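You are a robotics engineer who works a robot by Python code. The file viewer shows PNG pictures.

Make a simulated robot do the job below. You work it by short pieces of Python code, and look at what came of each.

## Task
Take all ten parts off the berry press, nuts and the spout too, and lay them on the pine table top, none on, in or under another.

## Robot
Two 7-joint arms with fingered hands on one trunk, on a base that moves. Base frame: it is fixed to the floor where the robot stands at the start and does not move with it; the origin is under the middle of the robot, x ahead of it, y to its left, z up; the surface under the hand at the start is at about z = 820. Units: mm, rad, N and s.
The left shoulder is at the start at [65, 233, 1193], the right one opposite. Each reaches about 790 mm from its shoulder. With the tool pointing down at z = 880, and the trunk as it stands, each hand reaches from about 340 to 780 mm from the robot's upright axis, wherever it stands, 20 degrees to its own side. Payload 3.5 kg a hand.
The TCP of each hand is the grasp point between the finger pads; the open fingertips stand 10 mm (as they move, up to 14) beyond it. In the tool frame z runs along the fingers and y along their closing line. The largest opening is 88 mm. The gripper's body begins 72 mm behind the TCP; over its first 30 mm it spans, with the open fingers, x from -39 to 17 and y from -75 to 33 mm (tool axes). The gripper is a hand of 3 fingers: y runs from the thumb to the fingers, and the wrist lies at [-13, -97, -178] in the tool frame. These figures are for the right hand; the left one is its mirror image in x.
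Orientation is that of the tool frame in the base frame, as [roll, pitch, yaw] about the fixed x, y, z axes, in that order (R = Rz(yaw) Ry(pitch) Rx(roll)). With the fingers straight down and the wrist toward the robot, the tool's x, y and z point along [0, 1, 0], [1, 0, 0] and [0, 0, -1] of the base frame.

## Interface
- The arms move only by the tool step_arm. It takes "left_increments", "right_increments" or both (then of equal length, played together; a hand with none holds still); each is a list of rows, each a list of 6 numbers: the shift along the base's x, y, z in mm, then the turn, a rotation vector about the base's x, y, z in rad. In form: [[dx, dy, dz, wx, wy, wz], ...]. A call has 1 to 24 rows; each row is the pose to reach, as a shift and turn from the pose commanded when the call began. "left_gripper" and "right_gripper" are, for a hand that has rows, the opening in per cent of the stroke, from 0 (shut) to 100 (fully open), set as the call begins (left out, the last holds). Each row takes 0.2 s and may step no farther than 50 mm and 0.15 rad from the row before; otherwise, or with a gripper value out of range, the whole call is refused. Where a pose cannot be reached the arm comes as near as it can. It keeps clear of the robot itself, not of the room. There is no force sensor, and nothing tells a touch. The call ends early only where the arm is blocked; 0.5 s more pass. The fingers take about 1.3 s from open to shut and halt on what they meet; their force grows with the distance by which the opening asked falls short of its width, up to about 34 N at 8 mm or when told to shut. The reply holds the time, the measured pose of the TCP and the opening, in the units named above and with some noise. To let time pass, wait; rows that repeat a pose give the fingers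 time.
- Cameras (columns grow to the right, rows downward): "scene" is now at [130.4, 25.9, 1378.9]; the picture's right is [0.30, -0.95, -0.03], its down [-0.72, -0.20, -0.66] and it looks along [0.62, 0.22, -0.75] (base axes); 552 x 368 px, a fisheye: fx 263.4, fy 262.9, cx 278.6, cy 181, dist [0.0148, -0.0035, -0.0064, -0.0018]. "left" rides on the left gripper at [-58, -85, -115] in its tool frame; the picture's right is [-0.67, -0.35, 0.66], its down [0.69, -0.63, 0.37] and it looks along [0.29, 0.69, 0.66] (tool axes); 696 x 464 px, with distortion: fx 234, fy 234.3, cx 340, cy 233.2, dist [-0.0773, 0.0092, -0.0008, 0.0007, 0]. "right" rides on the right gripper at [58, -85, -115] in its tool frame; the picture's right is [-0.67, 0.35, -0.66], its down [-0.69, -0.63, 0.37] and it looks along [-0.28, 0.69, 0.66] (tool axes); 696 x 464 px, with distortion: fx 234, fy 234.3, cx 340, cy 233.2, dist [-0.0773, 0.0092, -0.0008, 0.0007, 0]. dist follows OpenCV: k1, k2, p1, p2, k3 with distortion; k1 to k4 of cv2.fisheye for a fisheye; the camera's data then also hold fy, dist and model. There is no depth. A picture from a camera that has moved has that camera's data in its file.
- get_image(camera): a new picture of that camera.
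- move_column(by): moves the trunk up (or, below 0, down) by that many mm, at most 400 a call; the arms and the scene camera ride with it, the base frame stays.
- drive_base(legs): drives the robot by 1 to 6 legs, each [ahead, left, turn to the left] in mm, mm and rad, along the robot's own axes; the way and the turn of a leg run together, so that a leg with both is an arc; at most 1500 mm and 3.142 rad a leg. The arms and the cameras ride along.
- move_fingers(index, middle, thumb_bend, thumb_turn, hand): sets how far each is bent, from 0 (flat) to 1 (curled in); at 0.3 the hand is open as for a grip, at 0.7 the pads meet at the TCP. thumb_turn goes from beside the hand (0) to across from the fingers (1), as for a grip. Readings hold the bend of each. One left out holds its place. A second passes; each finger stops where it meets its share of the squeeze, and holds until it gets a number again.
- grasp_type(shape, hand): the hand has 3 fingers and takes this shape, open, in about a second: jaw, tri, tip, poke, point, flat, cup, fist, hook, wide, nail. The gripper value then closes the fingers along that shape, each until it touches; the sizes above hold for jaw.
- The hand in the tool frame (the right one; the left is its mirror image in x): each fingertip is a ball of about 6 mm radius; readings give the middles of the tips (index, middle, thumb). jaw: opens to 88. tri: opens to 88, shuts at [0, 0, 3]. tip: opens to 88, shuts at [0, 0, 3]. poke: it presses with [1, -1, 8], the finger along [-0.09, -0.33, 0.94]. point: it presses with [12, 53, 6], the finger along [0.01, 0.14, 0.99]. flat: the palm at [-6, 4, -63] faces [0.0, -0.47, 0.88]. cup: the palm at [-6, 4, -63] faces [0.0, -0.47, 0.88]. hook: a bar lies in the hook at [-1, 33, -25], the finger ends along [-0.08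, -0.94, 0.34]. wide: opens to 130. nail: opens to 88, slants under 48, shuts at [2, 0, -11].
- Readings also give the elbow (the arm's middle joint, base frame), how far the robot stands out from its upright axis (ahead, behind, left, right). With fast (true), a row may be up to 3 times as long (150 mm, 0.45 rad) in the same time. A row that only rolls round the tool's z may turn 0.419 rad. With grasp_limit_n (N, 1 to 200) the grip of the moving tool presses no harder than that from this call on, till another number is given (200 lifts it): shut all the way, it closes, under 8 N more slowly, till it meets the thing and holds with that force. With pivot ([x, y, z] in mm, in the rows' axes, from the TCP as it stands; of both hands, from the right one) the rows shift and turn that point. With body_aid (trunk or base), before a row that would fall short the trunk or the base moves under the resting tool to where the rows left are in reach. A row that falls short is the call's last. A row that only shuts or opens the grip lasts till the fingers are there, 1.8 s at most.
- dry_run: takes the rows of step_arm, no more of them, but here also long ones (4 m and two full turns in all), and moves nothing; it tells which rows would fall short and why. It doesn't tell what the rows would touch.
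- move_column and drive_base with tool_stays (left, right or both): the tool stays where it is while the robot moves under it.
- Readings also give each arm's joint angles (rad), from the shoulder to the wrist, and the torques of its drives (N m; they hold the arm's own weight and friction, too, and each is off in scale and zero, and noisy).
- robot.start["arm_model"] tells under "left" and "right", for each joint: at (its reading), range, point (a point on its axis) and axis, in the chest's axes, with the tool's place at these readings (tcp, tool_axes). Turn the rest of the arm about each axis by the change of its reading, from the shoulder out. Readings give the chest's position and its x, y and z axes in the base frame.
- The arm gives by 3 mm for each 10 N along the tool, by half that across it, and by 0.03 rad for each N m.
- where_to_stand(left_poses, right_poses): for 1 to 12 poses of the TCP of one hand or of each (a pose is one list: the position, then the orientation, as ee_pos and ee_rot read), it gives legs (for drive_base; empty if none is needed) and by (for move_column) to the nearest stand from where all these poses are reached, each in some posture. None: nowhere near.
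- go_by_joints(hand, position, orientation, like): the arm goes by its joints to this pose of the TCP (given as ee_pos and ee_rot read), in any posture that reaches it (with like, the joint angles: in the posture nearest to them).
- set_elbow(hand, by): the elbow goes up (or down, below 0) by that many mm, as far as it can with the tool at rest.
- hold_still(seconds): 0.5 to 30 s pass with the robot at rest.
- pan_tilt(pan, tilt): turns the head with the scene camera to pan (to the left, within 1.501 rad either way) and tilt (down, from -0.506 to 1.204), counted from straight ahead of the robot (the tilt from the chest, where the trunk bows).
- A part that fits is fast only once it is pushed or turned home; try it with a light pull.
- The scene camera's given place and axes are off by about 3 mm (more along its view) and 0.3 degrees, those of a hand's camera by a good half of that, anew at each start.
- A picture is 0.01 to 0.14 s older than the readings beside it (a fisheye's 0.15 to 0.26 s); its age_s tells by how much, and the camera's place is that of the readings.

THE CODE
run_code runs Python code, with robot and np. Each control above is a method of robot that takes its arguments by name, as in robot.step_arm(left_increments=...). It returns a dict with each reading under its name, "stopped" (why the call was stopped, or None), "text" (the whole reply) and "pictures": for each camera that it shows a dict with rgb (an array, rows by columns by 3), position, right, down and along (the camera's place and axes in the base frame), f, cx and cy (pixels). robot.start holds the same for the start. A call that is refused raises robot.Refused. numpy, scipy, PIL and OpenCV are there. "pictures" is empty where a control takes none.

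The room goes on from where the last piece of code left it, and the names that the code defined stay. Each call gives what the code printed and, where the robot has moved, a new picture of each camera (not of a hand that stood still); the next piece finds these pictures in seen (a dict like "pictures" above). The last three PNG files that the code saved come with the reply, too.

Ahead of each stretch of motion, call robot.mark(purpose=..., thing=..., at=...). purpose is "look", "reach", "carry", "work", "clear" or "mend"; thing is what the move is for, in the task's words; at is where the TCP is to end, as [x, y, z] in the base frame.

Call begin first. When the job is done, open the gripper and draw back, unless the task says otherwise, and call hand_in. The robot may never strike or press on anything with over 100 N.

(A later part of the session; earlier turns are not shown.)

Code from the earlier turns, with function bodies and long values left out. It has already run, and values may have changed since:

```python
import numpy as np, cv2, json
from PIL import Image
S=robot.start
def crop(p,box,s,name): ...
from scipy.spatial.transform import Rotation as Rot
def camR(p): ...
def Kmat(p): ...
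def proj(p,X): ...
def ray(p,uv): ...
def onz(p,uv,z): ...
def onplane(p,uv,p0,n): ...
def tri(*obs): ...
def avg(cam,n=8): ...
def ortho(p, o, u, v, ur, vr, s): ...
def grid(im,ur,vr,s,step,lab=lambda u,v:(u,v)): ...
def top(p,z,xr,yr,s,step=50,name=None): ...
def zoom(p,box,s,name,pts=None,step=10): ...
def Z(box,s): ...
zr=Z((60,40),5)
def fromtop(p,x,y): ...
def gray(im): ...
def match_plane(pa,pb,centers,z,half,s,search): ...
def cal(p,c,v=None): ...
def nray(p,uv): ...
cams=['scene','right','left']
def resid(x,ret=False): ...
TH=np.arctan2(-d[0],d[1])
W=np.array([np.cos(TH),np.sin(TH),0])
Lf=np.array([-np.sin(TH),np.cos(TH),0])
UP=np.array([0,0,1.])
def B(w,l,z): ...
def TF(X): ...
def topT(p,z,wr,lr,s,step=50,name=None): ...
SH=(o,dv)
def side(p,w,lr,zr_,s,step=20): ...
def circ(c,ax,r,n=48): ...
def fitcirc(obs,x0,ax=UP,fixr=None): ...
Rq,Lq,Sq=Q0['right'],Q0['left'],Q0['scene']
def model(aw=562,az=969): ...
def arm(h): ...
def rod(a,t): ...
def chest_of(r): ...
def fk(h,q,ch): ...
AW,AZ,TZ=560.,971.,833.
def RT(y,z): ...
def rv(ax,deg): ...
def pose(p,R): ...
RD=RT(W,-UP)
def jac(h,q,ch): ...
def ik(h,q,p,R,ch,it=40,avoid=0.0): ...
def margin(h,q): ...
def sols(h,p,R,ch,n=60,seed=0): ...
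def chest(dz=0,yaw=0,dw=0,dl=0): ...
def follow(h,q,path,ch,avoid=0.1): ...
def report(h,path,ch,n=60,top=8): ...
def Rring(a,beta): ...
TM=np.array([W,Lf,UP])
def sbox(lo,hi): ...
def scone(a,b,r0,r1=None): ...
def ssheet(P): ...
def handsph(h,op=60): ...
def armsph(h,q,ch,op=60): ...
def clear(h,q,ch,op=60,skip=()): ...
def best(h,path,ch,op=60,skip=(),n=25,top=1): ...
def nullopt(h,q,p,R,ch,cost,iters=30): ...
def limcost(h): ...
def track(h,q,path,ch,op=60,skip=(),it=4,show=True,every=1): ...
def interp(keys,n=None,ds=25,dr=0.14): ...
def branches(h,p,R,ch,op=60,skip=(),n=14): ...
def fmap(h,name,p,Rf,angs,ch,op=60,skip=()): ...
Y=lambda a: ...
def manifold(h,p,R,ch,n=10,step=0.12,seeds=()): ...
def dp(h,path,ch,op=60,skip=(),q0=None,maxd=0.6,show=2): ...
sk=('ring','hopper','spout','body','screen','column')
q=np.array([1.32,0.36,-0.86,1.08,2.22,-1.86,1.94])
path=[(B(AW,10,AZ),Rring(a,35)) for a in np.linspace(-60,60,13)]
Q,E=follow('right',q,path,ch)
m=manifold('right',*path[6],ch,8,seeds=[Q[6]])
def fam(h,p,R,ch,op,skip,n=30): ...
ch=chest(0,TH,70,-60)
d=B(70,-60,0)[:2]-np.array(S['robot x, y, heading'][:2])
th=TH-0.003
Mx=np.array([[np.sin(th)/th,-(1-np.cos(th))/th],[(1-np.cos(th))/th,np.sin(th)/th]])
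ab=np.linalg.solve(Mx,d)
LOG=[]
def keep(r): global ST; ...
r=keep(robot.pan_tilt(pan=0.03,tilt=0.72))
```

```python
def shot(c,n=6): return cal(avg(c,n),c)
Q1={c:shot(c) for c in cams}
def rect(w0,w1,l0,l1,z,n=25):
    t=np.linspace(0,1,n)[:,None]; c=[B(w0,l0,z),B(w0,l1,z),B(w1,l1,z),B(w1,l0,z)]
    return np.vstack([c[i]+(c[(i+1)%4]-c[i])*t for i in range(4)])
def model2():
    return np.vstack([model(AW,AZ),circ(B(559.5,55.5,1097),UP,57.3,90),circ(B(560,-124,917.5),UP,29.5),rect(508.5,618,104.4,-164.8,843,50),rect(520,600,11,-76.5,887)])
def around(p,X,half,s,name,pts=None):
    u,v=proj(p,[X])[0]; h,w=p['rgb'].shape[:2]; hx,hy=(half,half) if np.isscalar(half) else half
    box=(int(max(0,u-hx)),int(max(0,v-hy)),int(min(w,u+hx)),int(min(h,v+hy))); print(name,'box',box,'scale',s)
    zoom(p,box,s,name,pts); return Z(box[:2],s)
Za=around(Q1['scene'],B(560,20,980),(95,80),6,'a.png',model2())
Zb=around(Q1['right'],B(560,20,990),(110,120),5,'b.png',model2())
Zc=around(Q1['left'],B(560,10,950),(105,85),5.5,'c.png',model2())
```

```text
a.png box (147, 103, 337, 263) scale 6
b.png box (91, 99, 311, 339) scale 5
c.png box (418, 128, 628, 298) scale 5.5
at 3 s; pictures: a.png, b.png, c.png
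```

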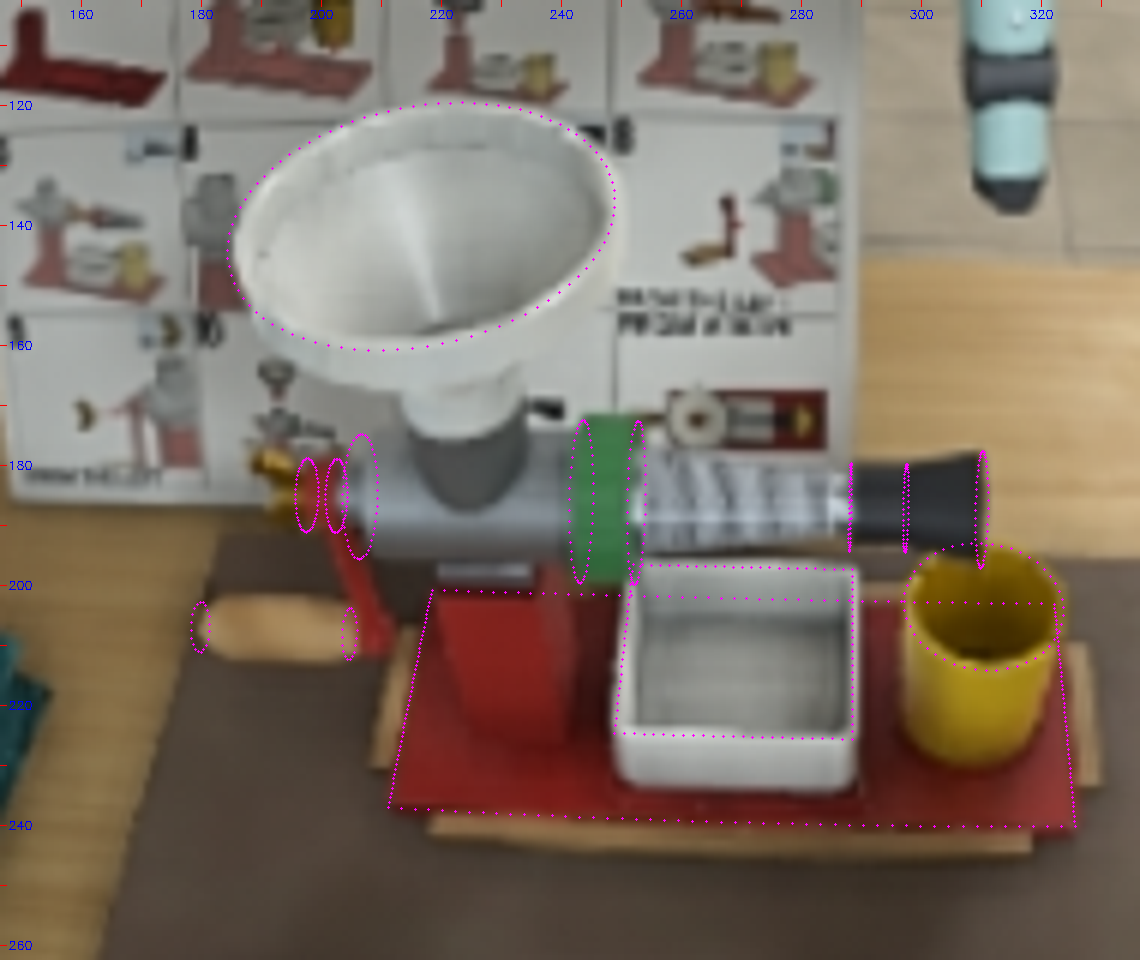

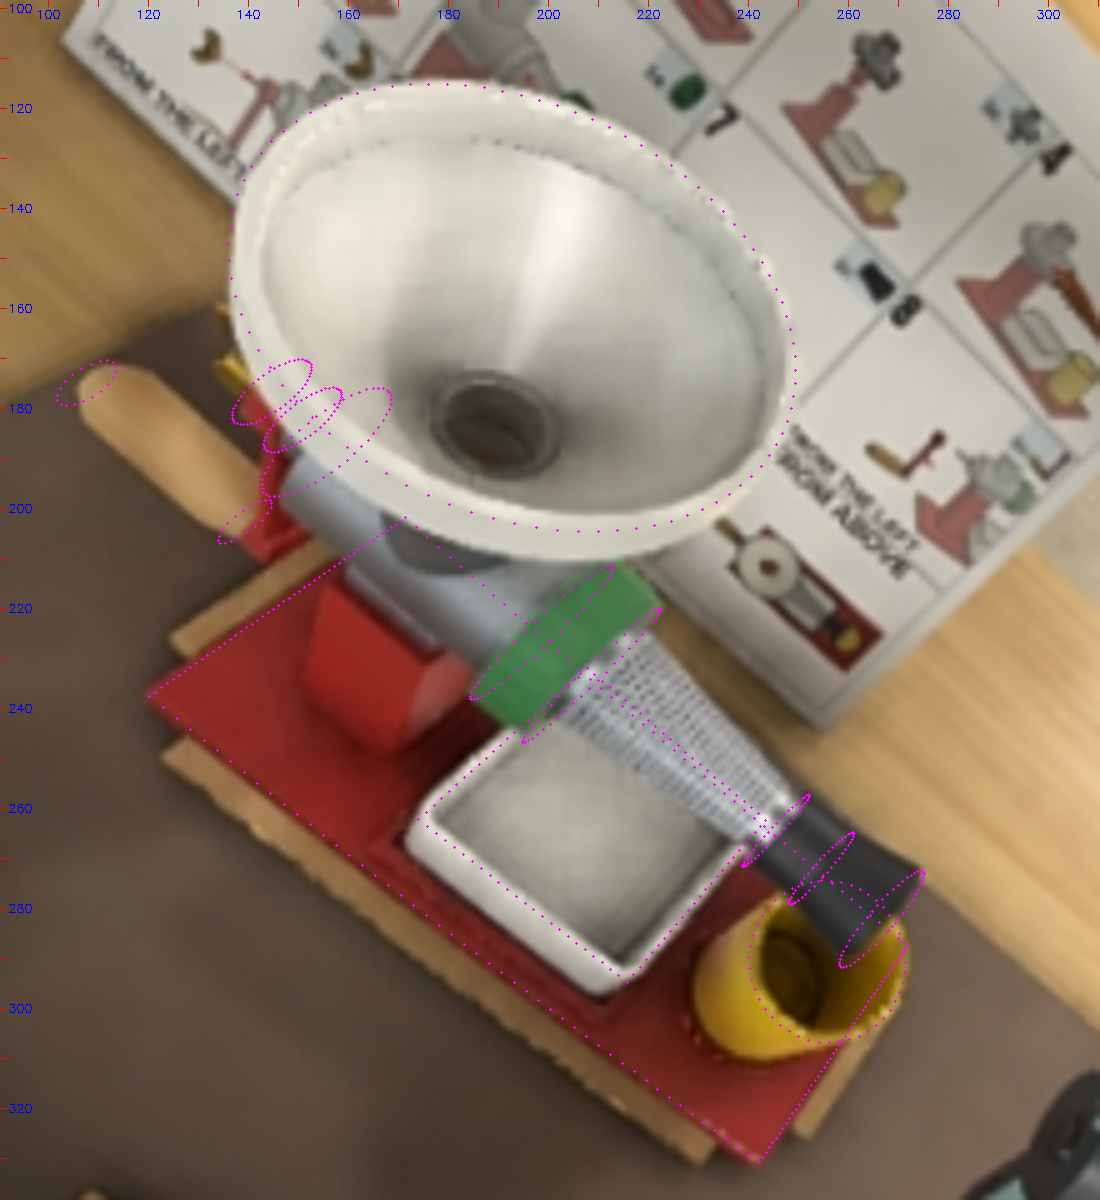

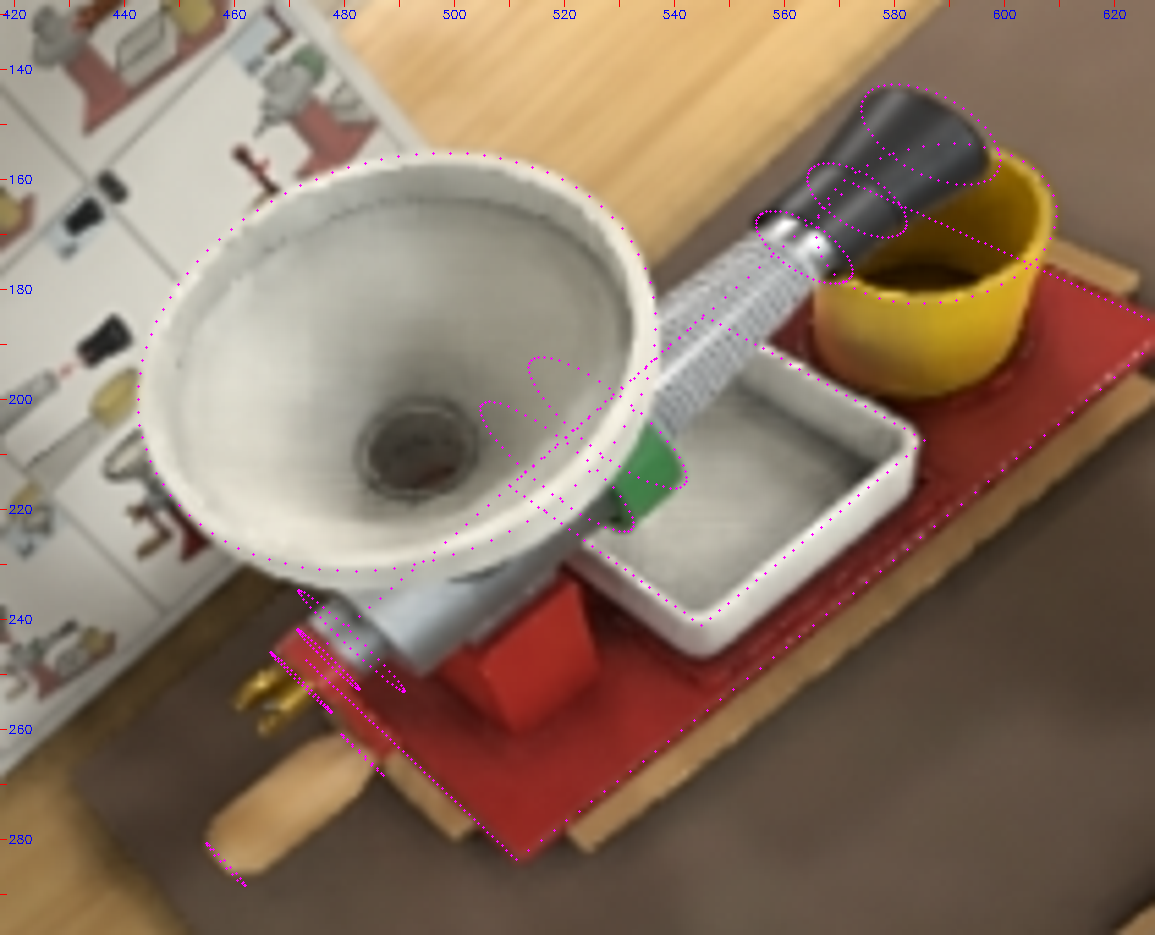

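```python
print('neck bottom',TF(onplane(Q1['scene'],Za(468,437),B(540,0,0),W)),'band low',TF(onplane(Q1['scene'],Za(400,392),B(502.5,0,0),W)), TF(onplane(Rq,zr(520,525),B(540,0,0),W)))
def meas(h,r=None):
    r=r or ST; return np.array(r[h+'_ee_pos'],float),Rot.from_euler('xyz',r[h+'_ee_rot']).as_matrix()
def readings(n=5):
    rs=[robot.get_image(camera='scene') for i in range(n)]
    return rs
CMD={h:meas(h) for h in ['left','right']}
def smooth(keys,v=40,w=0.13,blend=40,ease=True,nmin=2):
    # keys: list of (p,R); corners rounded, even speed with soft start and end
    dense=[keys[0]]+interp(keys,ds=2,dr=2*w/v)
    P=np.array([d[0] for d in dense]); Qn=Rot.from_matrix([d[1] for d in dense]).as_quat()
    for i in range(1,len(Qn)):
        if Qn[i]@Qn[i-1]<0: Qn[i]*=-1
    k=min(int(blend/2),len(P)-1)
    if k>0 and len(keys)>2:
        def sm(X):
            E=np.vstack([2*X[0]-X[k:0:-1],X,2*X[-1]-X[-2:-k-2:-1]]); ker=np.hanning(2*k+3)[1:-1]; ker/=ker.sum()
            return np.array([np.convolve(E[:,j],ker,'valid') for j in range(X.shape[1])]).T
        P=sm(P); Qn=sm(Qn)
    Rs=Rot.from_quat(Qn)
    ds=np.maximum(np.linalg.norm(np.diff(P,axis=0),axis=1)/v,(Rs[1:]*Rs[:-1].inv()).magnitude()/w)+1e-9
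    s=np.r_[0,np.cumsum(ds)]; n=max(nmin,int(np.ceil(s[-1]+(1.5 if ease else 0))))
    wt=np.ones(n)
    if ease and n>=4: wt[0]=0.5; wt[-1]=0.3; wt[-2]=0.7
    t=np.cumsum(wt)/wt.sum()*s[-1]
    out=[]
    for x in t:
        q=np.array([np.interp(x,s,Qn[:,j]) for j in range(4)]); out.append((np.array([np.interp(x,s,P[:,j]) for j in range(3)]),Rot.from_quat(q).as_matrix()))
    out[-1]=keys[-1]
    return out
def rows(h,path):
    p0,R0=CMD[h]; return [[float(x) for x in np.r_[p-p0,Rot.from_matrix(R@R0.T).as_rotvec()]] for p,R in path]
def status(h,r=None):
    r=r or ST; p,R=meas(h,r); pc,Rc=CMD[h]
    print(h,'t',r['time'],'at',TF(p),'off',TF(p-pc),'rot off',(TM@np.degrees(Rot.from_matrix(R@Rc.T).as_rotvec())).round(1),'grip',r[h+'_grip_width'],'q',np.round(r[h+'_joint angles'],2),'elbow',TF(r[h+'_elbow']).round(),'chest z',r['chest position'][2])
def run(paths,grip={},limit=None,quiet=False):
    n=max(len(p) for p in paths.values()); paths={h:p+[p[-1]]*(n-len(p)) for h,p in paths.items()}
    for i in range(0,n,24):
        kw={h+'_increments':rows(h,p[i:i+24]) for h,p in paths.items()}
        if i==0:
            kw.update({h+'_gripper':float(g) for h,g in grip.items()})
            if limit: kw['grasp_limit_n']=limit
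        r=keep(robot.step_arm(**kw))
        for h,p in paths.items(): CMD[h]=p[i:i+24][-1]
        if r['stopped']:
            for h in paths: status(h); CMD[h]=meas(h)
            print(r['text'][:600]); return r
    if not quiet:
        for h in paths: status(h)
    return r
def go(h,keys,g=None,limit=None,quiet=False,**k):
    return run({h:smooth([CMD[h]]+keys,**k)},{h:g} if g is not None else {},limit,quiet)
def grip(h,g,limit=None): return run({h:[CMD[h]]},{h:g},limit)
def dry(h,path):
    if len(path)>24: path=[path[int(round(i))] for i in np.linspace(0,len(path)-1,24)]
    print(robot.dry_run(**{h+'_increments':rows(h,path)})['text'].split('fingertips')[0])
def sim(h,path,op=60,skip=(),every=3):
    ch=chest_of(ST); Q,E=follow(h,np.array(ST[h+'_joint angles']),path,ch)
    for i,(q,e) in enumerate(zip(Q,E)):
        if i%every==0 or i==len(Q)-1: print(TF(path[i][0]).round(),q.round(2),'m%.2f'%margin(h,q).min(),'ERR' if e>1e-3 else '',TF(fk(h,q,ch)[2][3]).round(),clear(h,q,ch,op,skip)[:2])
    print('least',min(clear(h,q,ch,op,skip)[0] for q in Q)); return Q
def mark(pu,th,p): robot.mark(purpose=pu,thing=th,at=[float(x) for x in p])
path=smooth([CMD['right'],(B(560,56,1150),Y(0)),(B(560,56,1095),Y(0)),(B(560,56,1150),Y(0)),(B(680,-150,1100),Y(0)),(B(720,-155,915),Y(0))])
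sim('right',path,130,('hopper',)); dry('right',path)
mark('reach','hopper',B(559.5,55.5,1097))
r=keep(robot.grasp_type(shape='wide',hand='right')); print(r['right_fingertips'],r['right_grip_width'],r['right_bend'])
```

```text
neck bottom [ 540.    47.8 1023.5] band low [ 502.5   52.1 1080.9] [ 540.    37.2 1031.9]
[ 484.  -76. 1210.] [ 2.28  0.88 -1.4   1.96 -2.1   1.81 -2.13] m0.56  [ 354. -373. 1388.] [(204, 'body', 0), (211, 'spout', 5)]
[ 538.   18. 1167.] [ 2.22  0.53 -1.48  1.59 -2.17  1.71 -2.11] m0.69  [ 388. -277. 1360.] [(138, 'body', 0), (165, 'ring', 5)]
[ 562.   53. 1139.] [ 2.19  0.39 -1.52  1.41 -2.18  1.64 -2.11] m0.69  [ 396. -237. 1338.] [(116, 'body', 10), (148, 'ring', 5)]
[ 618.  -43. 1126.] [ 2.08  0.63 -1.56  1.52 -2.18  1.52 -2.2 ] m0.68  [ 406. -318. 1327.] [(121, 'body', 10), (126, 'ring', 10)]
[ 675. -140. 1100.] [ 1.96  0.81 -1.6   1.48 -2.15  1.35 -2.35] m0.66  [ 404. -380. 1301.] [(91, 'sheet', 0), (109, 'spout', 10)]
[ 704. -153.  991.] [ 1.76  0.73 -1.65  1.38 -2.26  1.15 -2.23] m0.60  [ 423. -375. 1239.] [(58, 'spout', 10), (64, 'sheet', 1)]
[ 720. -155.  915.] [ 1.64  0.63 -1.69  1.23 -2.3   1.02 -2.18] m0.56  [ 431. -358. 1191.] [(48, 'spout', 20), (54, 'screen', 20)]
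least (48, 'spout', 20)
every row is in reach
right 
[[5.4, 69.8, -13.1], [-9.3, 69.8, -10.0], [-0.7, -69.6, -11.9]] 128.2 [0.13, 0.16, 0.0, 1.0]
at 4 s; pictures: scene, right
```

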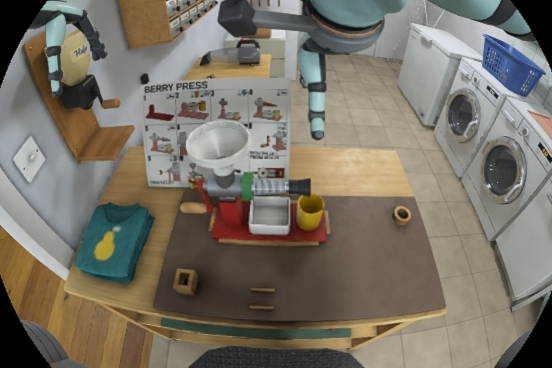

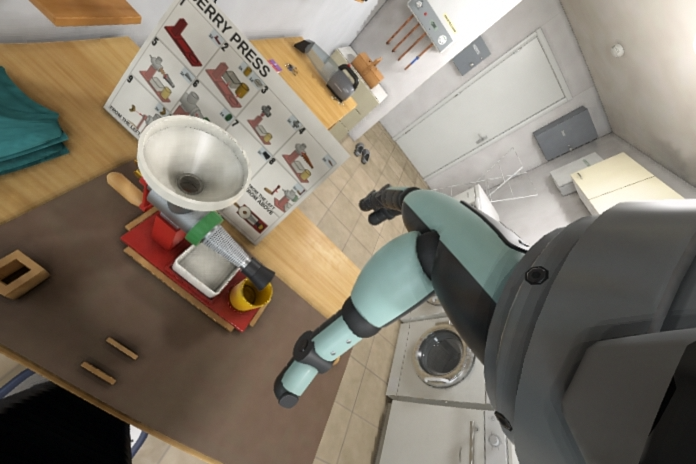

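```python
HC=B(559.5,57,0)
r=go('right',[(HC+UP*1145,Y(0)),(HC+UP*1102,Y(0))],blend=50)
def tips(h,r=None):
    r=r or ST; p,R=meas(h,r); return p+np.array(r[h+'_fingertips'])@R.T
print([TF(t) for t in tips('right')])
Q2={c:shot(c,4) for c in cams}
PT=np.vstack([circ(B(559.5,55.5,1097),UP,57.3,90),tips('right')])
around(Q2['left'],B(560,56,1120),(100,90),5,'a.png',PT)
zoom(Q2['right'],(100,80,560,464),2.5,'b.png',PT)
```

```text
right t 6.7 at [ 558.5   53.6 1102.9] off [-1.  -3.4  0.9] rot off [-0.1  0.1  0.2] grip 129.8 q [ 2.13  0.38 -1.51  1.48 -2.26  1.64 -2.04] elbow [ 405. -240. 1320.] chest z 1172.4
[array([ 628.3,   59.2, 1115.9]), array([ 629.2,   44.7, 1113.8]), array([ 487.4,   54.2, 1115.9])]
a.png box (380, 92, 580, 272) scale 5
at 7 s; pictures: scene, right, a.png, b.png
```

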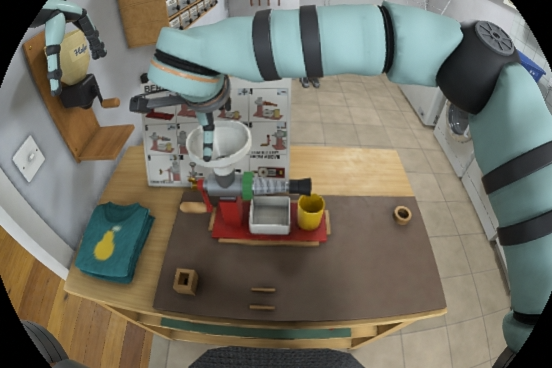

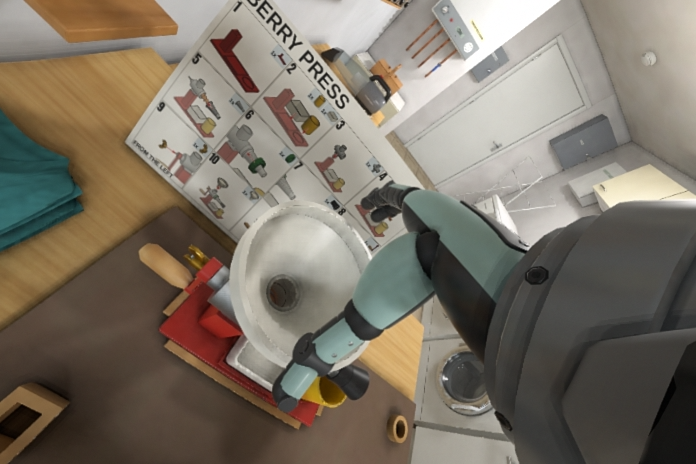

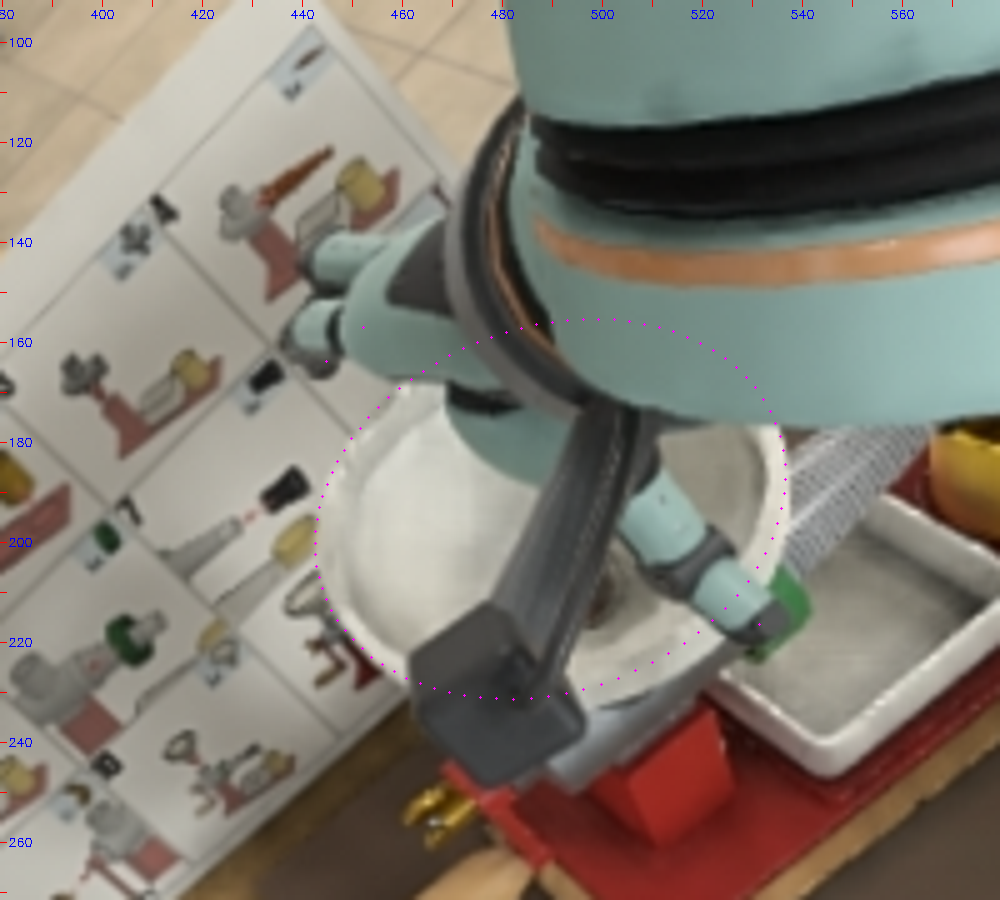

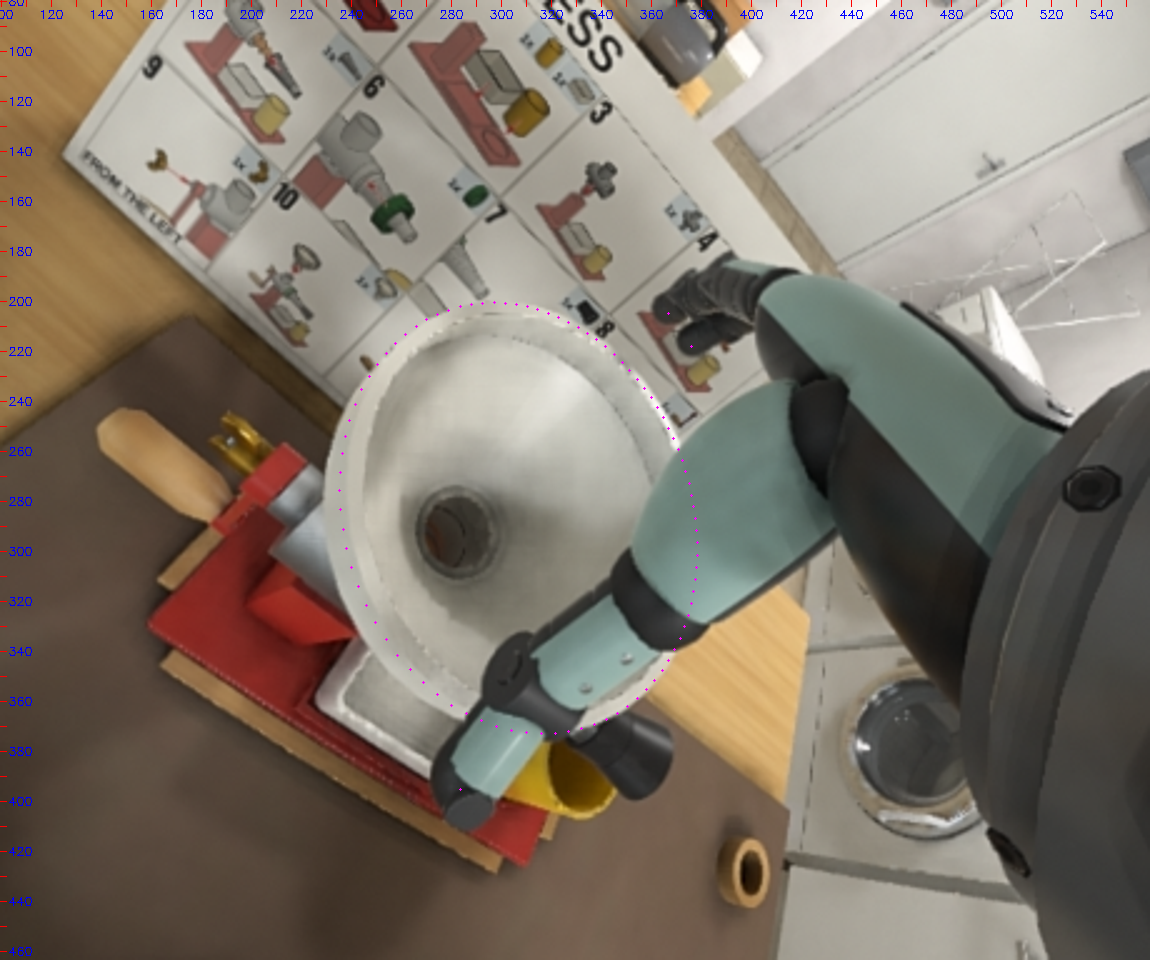

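```python
def now(n=4):
    global ST
    rs=[robot.get_image(camera='scene') for i in range(n)]
    return rs
rs=now(); print(rs[0].keys())
for r in rs: print(r.get('time'),r.get('right_ee_pos'),r.get('right_ee_rot'))
Image.fromarray(ortho(Q2['right'],SH[0],-Lf,SH[1],(-420,10),(-5,310),2.8)).save('a.png')
around(Q2['right'],B(560,125,965),35,14,'b.png')
```

```text
dict_keys(['stopped', 'text', 'taken', 'pictures'])
None None None
None None None
None None None
None None None
b.png box (159, 227, 229, 297) scale 14
at 7 s; pictures: a.png, b.png
```

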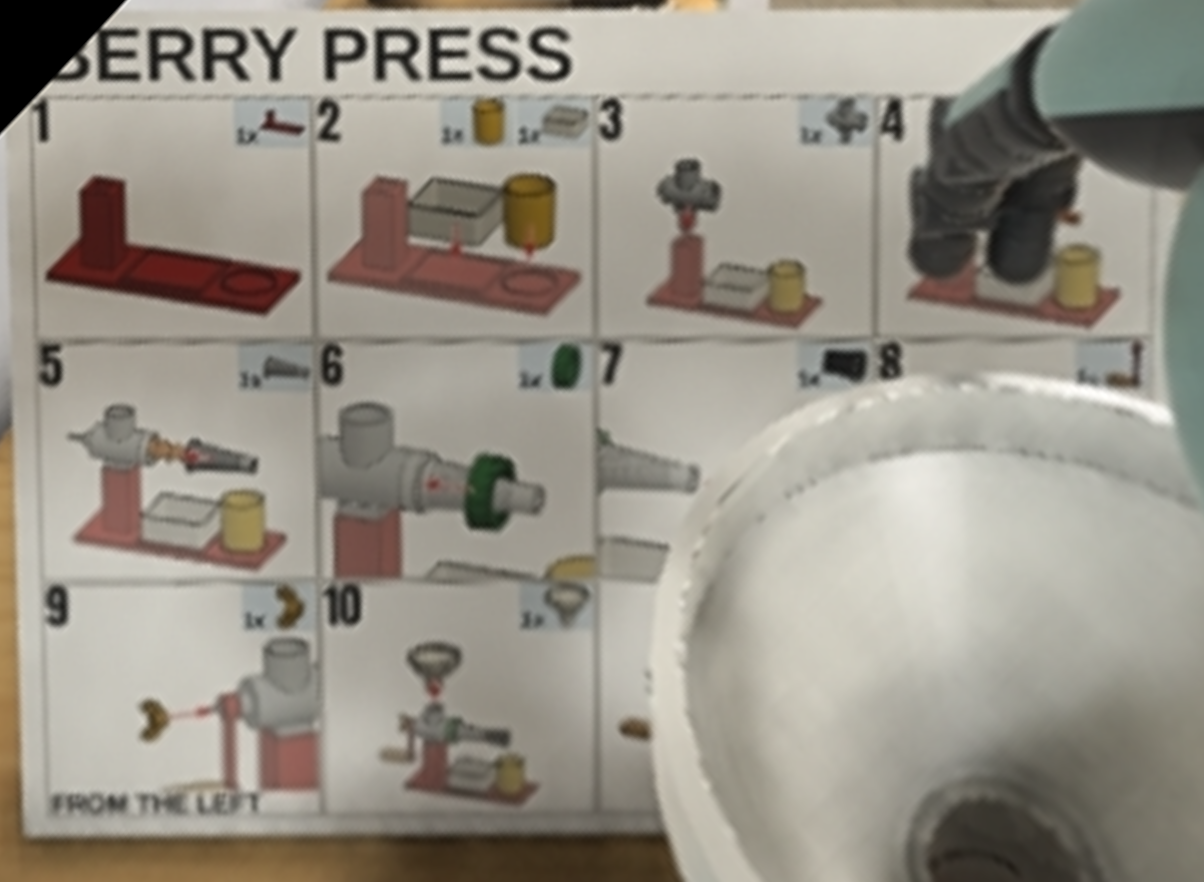

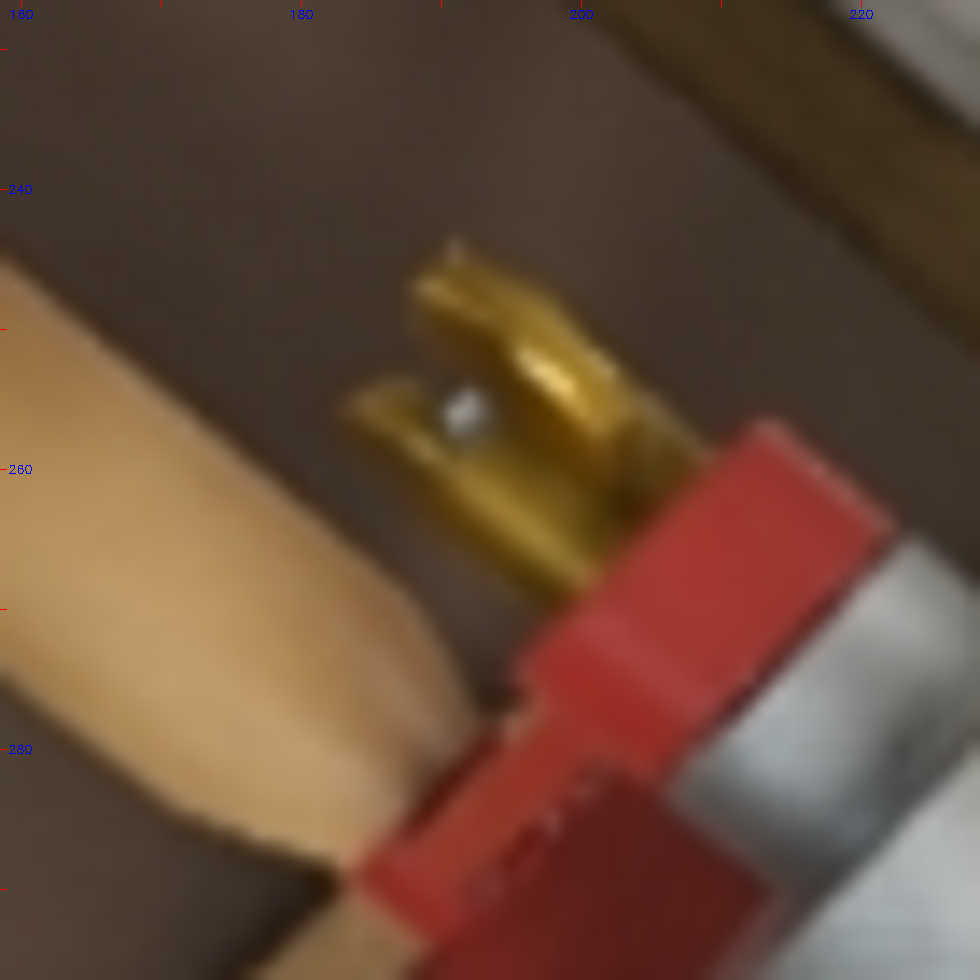

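```python
MOUNT={}
for h in ['left','right']:
    p,R=meas(h,S); c=S['pictures'][h]; MOUNT[h]=(R.T@(c['position']-p),R.T@camR(c)); print(MOUNT[h][0])
print(ST['pictures'].keys())
p,R=meas('right'); c=ST['pictures']['right']; print(R.T@(c['position']-p), Rot.from_matrix((R.T@camR(c))@MOUNT['right'][1].T).as_rotvec())
def toolof(h,c):
    c=c.get('raw',c); R=camR(c)@MOUNT[h][1].T; return np.array(c['position'])-R@MOUNT[h][0],R
for i in range(5):
    c=robot.get_image(camera='right')['pictures']['right']; p,R=toolof('right',c); print(TF(p),np.degrees(Rot.from_matrix(R@RD.T).as_rotvec()).round(2))
```

```text
[ -59.28414494  -83.26544385 -117.77353701]
[  57.06201389  -85.63376228 -115.89376742]
dict_keys([])
Traceback (most recent call last):
  File "code27", line 6, in <module>
    p,R=meas('right'); c=ST['pictures']['right']; print(R.T@(c['position']-p), Rot.from_matrix((R.T@camR(c))@MOUNT['right'][1].T).as_rotvec())
                         ~~~~~~~~~~~~~~^^^^^^^^^
KeyError: 'right'
at 7 s; pictures: none, as the robot has not moved
```

```python
for r in LOG: print(r['left_ee_pos'],r['left_ee_rot'],r['right_ee_pos'],r['chest position'])
def toolof(h,c):
    c=c.get('raw',c); R=camR(c)@MOUNT[h][1].T; return np.array(c['position'])-R@MOUNT[h][0],R
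for h in ['left','right']:
  for i in range(4):
    c=robot.get_image(camera=h)['pictures'][h]; p,R=toolof(h,c); print(h,c['position'],p.round(1),TF(p),np.degrees(Rot.from_matrix(R@RD.T).as_rotvec()).round(2))
for h in ['left','right']:
    p,R=meas(h); c=Q2[h]['raw']; print(h,R.T@(c['position']-p))
    p,R=meas(h,LOG[1]); c=Q1[h]['raw']; print(h,R.T@(c['position']-p))
```

```text
[397.8, 314.0, 1290.5] [-3.138, 0.002, 1.838] [482.0, 39.1, 1216.4] [91.6, -36.8, 1173.3]
[397.3, 313.4, 1291.0] [-3.138, 0.002, 1.838] [481.5, 39.1, 1216.5] [90.2, -36.1, 1174.1]
[397.1, 313.3, 1291.1] [-3.138, 0.002, 1.838] [482.8, 39.4, 1216.9] [90.0, -36.2, 1174.1]
[397.2, 313.4, 1291.0] [-3.138, 0.002, 1.838] [523.8, 201.0, 1102.9] [91.9, -36.3, 1172.4]
left [ 331.3  234.3 1407.5] [ 396.2  313.  1289.6] [ 465.5  195.7 1289.6] [-0.19 -0.1  -0.25]
left [ 331.3  234.3 1407.5] [ 396.2  313.  1289.6] [ 465.5  195.7 1289.6] [-0.19 -0.1  -0.25]
left [ 331.3  234.3 1407.5] [ 396.2  313.  1289.6] [ 465.5  195.7 1289.6] [-0.19 -0.1  -0.25]
left [ 331.3  234.3 1407.5] [ 396.2  313.  1289.6] [ 465.5  195.7 1289.6] [-0.19 -0.1  -0.25]
right [ 426.2  234.1 1217.9] [ 524.3  202.3 1102.2] [ 559.3   54.7 1102.2] [ 0.14 -0.17  0.03]
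right [ 426.2  234.1 1217.9] [ 524.3  202.3 1102.2] [ 559.3   54.7 1102.2] [ 0.14 -0.17  0.03]
right [ 426.2  234.1 1217.9] [ 524.3  202.3 1102.2] [ 559.3   54.7 1102.2] [ 0.14 -0.17  0.03]
right [ 426.2  234.1 1217.9] [ 524.3  202.3 1102.2] [ 559.3   54.7 1102.2] [ 0.14 -0.17  0.03]
left [ -59.12592853  -84.86417915 -116.07784316]
left [ -59.15233202  -84.76772828 -116.07813687]
right [  58.17656389  -85.17408182 -114.92272709]
right [  56.81678397  -85.59688974 -115.69233132]
at 7 s; pictures: none, as the robot has not moved
```

```python
MOUNT['left']=(np.array([-59.1,-84.6,-116.3]),MOUNT['left'][1]); MOUNT['right']=(np.array([57.4,-85.4,-115.4]),MOUNT['right'][1])
def rezero(h,f=1.0):
    p,R=meas(h); pc,Rc=CMD[h]; CMD[h]=(pc+(p-pc)*f,Rc)
rezero('right',0.8)
go('right',[(B(559,57.5,1080),Y(0))],v=12)
r=grip('right',70,limit=20)
print(r['right_fingertips'],[TF(t) for t in tips('right')],r['right_joint torques'])
around(shot('left',3),B(560,56,1100),(100,90),5,'a.png',np.vstack([circ(B(559.5,55.5,1097),UP,57.3,90),tips('right')]))
```

```text
right t 8.0 at [ 558.3   57.7 1080.7] off [-0.7  0.2  0.7] rot off [-0.1  0.1  0.2] grip 129.8 q [ 2.1   0.35 -1.53  1.49 -2.28  1.62 -2.  ] elbow [ 410. -232. 1308.] chest z 1172.1
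right t 9.1 at [ 558.3   57.2 1083.9] off [-0.7 -0.3  3.9] rot off [-0.1  0.1  0.2] grip 118.5 q [ 2.1   0.35 -1.53  1.48 -2.28  1.62 -2.  ] elbow [ 410. -235. 1311.] chest z 1172.1
[[5.0, 61.6, -5.7], [-9.3, 62.3, -3.9], [0.9, -66.6, -9.7]] [array([ 619.9,   62.4, 1089.4]), array([ 620.7,   48.1, 1087.6]), array([ 491.7,   57.8, 1093.8])] [10.5, 5.19, 4.34, -1.48, -0.17, 0.01, -0.14]
a.png box (383, 99, 583, 279) scale 5
at 9 s; pictures: scene, right, a.png
```

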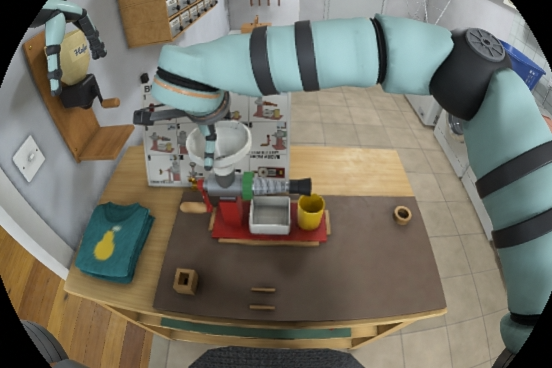

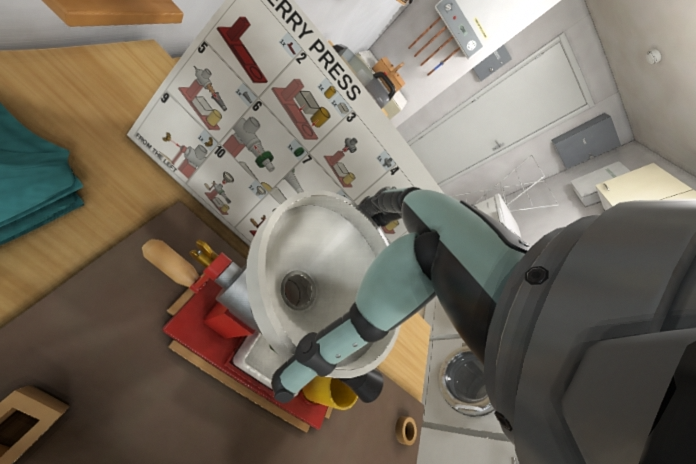

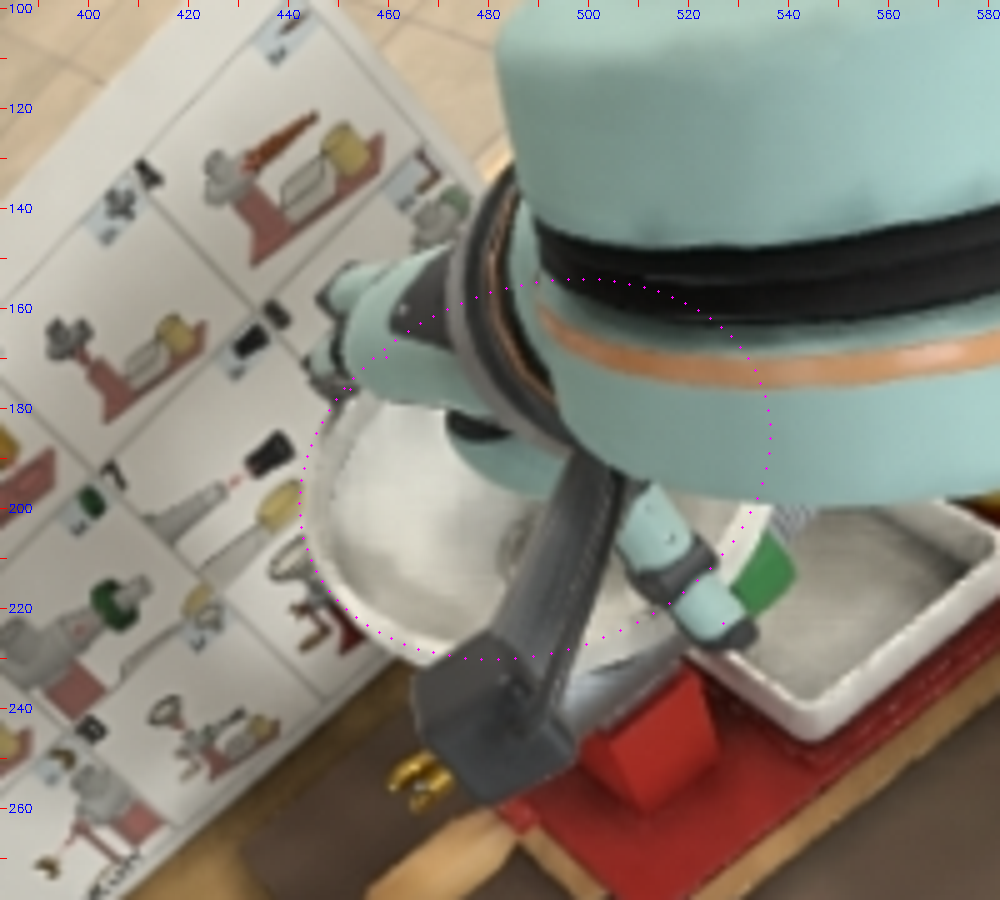

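```python
mark('work','hopper',B(559,57.5,1094))
r=go('right',[(B(559,57.5,1094),Y(0))],v=5)
print(r['right_fingertips'],r['right_joint torques'])
a=shot('scene',3); b=shot('right',3)
around(a,B(560,40,1020),(70,60),8,'a.png',np.vstack([circ(B(559.5,55.5,1097),UP,57.3,90),model2()]))
zoom(b,(220,160,440,420),4,'b.png')
```

```text
right t 10.6 at [ 559.5   58.9 1095.1] off [0.5 1.4 1.1] rot off [-0.1 -0.   0.2] grip 100.3 q [ 2.12  0.36 -1.52  1.47 -2.26  1.63 -2.02] elbow [ 408. -238. 1314.] chest z 1171.7
[[5.2, 50.5, 1.4], [-8.7, 52.4, 1.5], [0.4, -53.0, -1.2]] [12.43, 5.34, 5.51, -1.64, 0.02, 0.05, -0.08]
a.png box (160, 108, 300, 228) scale 8
at 11 s; pictures: scene, right, a.png, b.png
```

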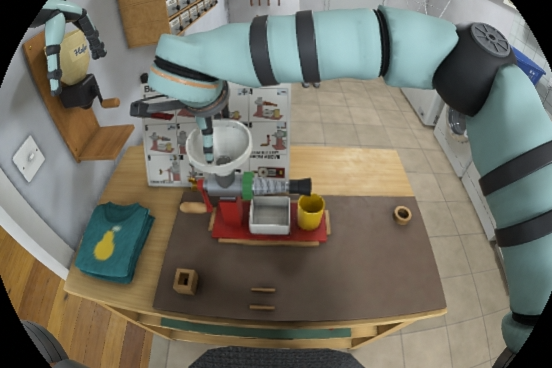

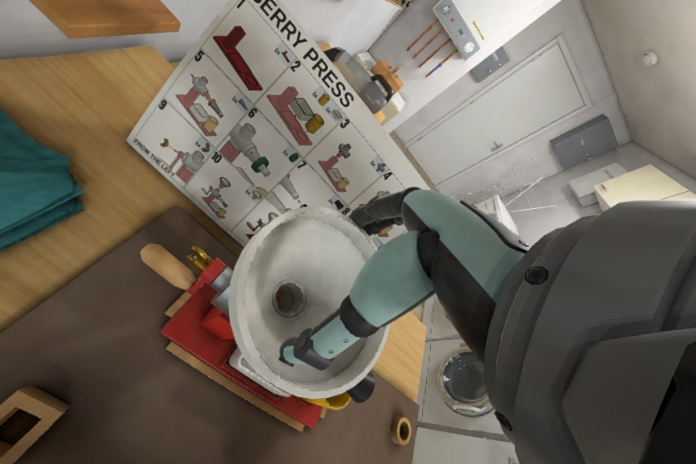

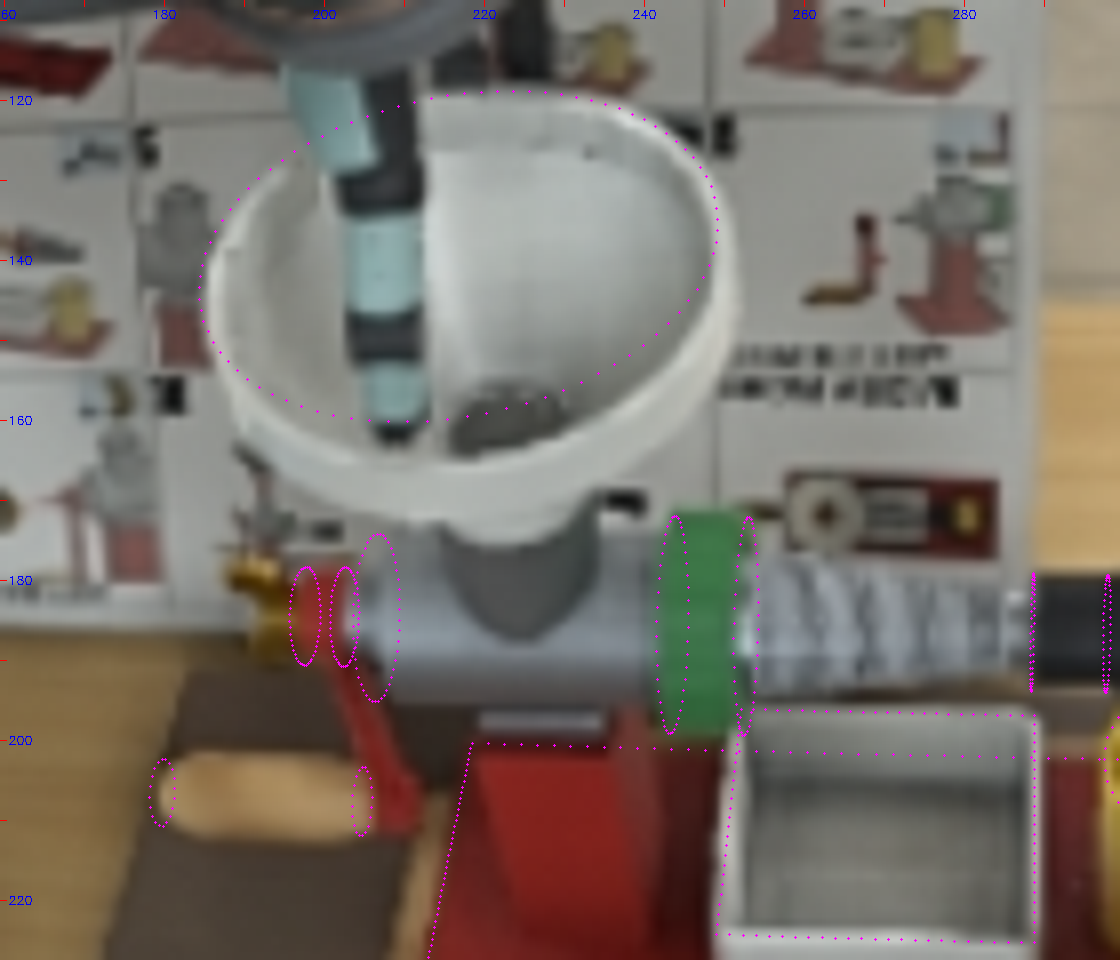

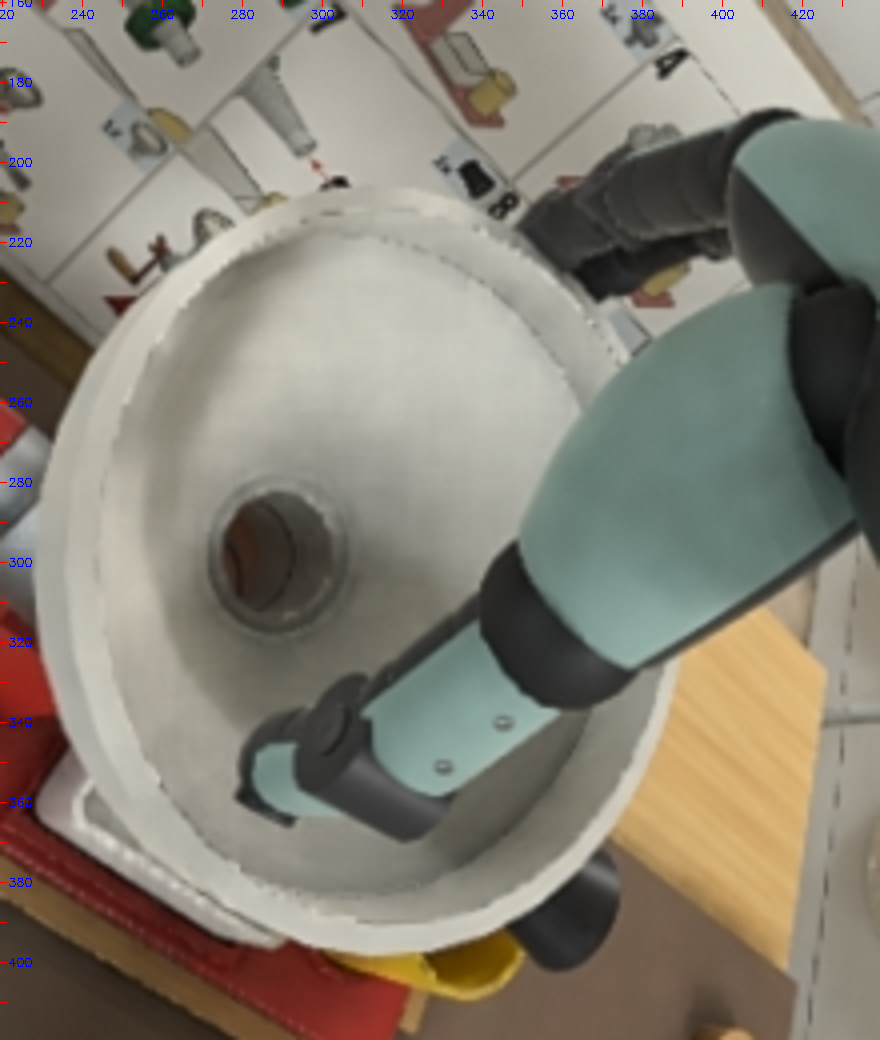

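```python
mark('mend','hopper',B(615,57,1095))
r=go('right',[(B(615,56.5,1094),Y(0))],v=14)
a=shot('scene',3); b=shot('right',3); c=shot('left',3)
PT=np.vstack([circ(B(559.5,55.5,1097),UP,57.3,90),tips('right')])
around(a,B(560,40,1020),(70,60),7,'a.png',PT)
zoom(b,(160,160,440,440),3.5,'b.png',PT)
around(c,B(560,56,1100),(100,90),4,'c.png',PT)
```

```text
right t 12.3 at [ 614.3   58.2 1095. ] off [-0.7  1.7  1. ] rot off [-0.1  0.1  0.2] grip 91.0 q [ 2.08  0.31 -1.54  1.23 -2.22  1.55 -2.18] elbow [ 411. -226. 1297.] chest z 1171.7
a.png box (160, 108, 300, 228) scale 7
c.png box (384, 99, 584, 279) scale 4
at 12 s; pictures: scene, right, a.png, b.png, c.png
```

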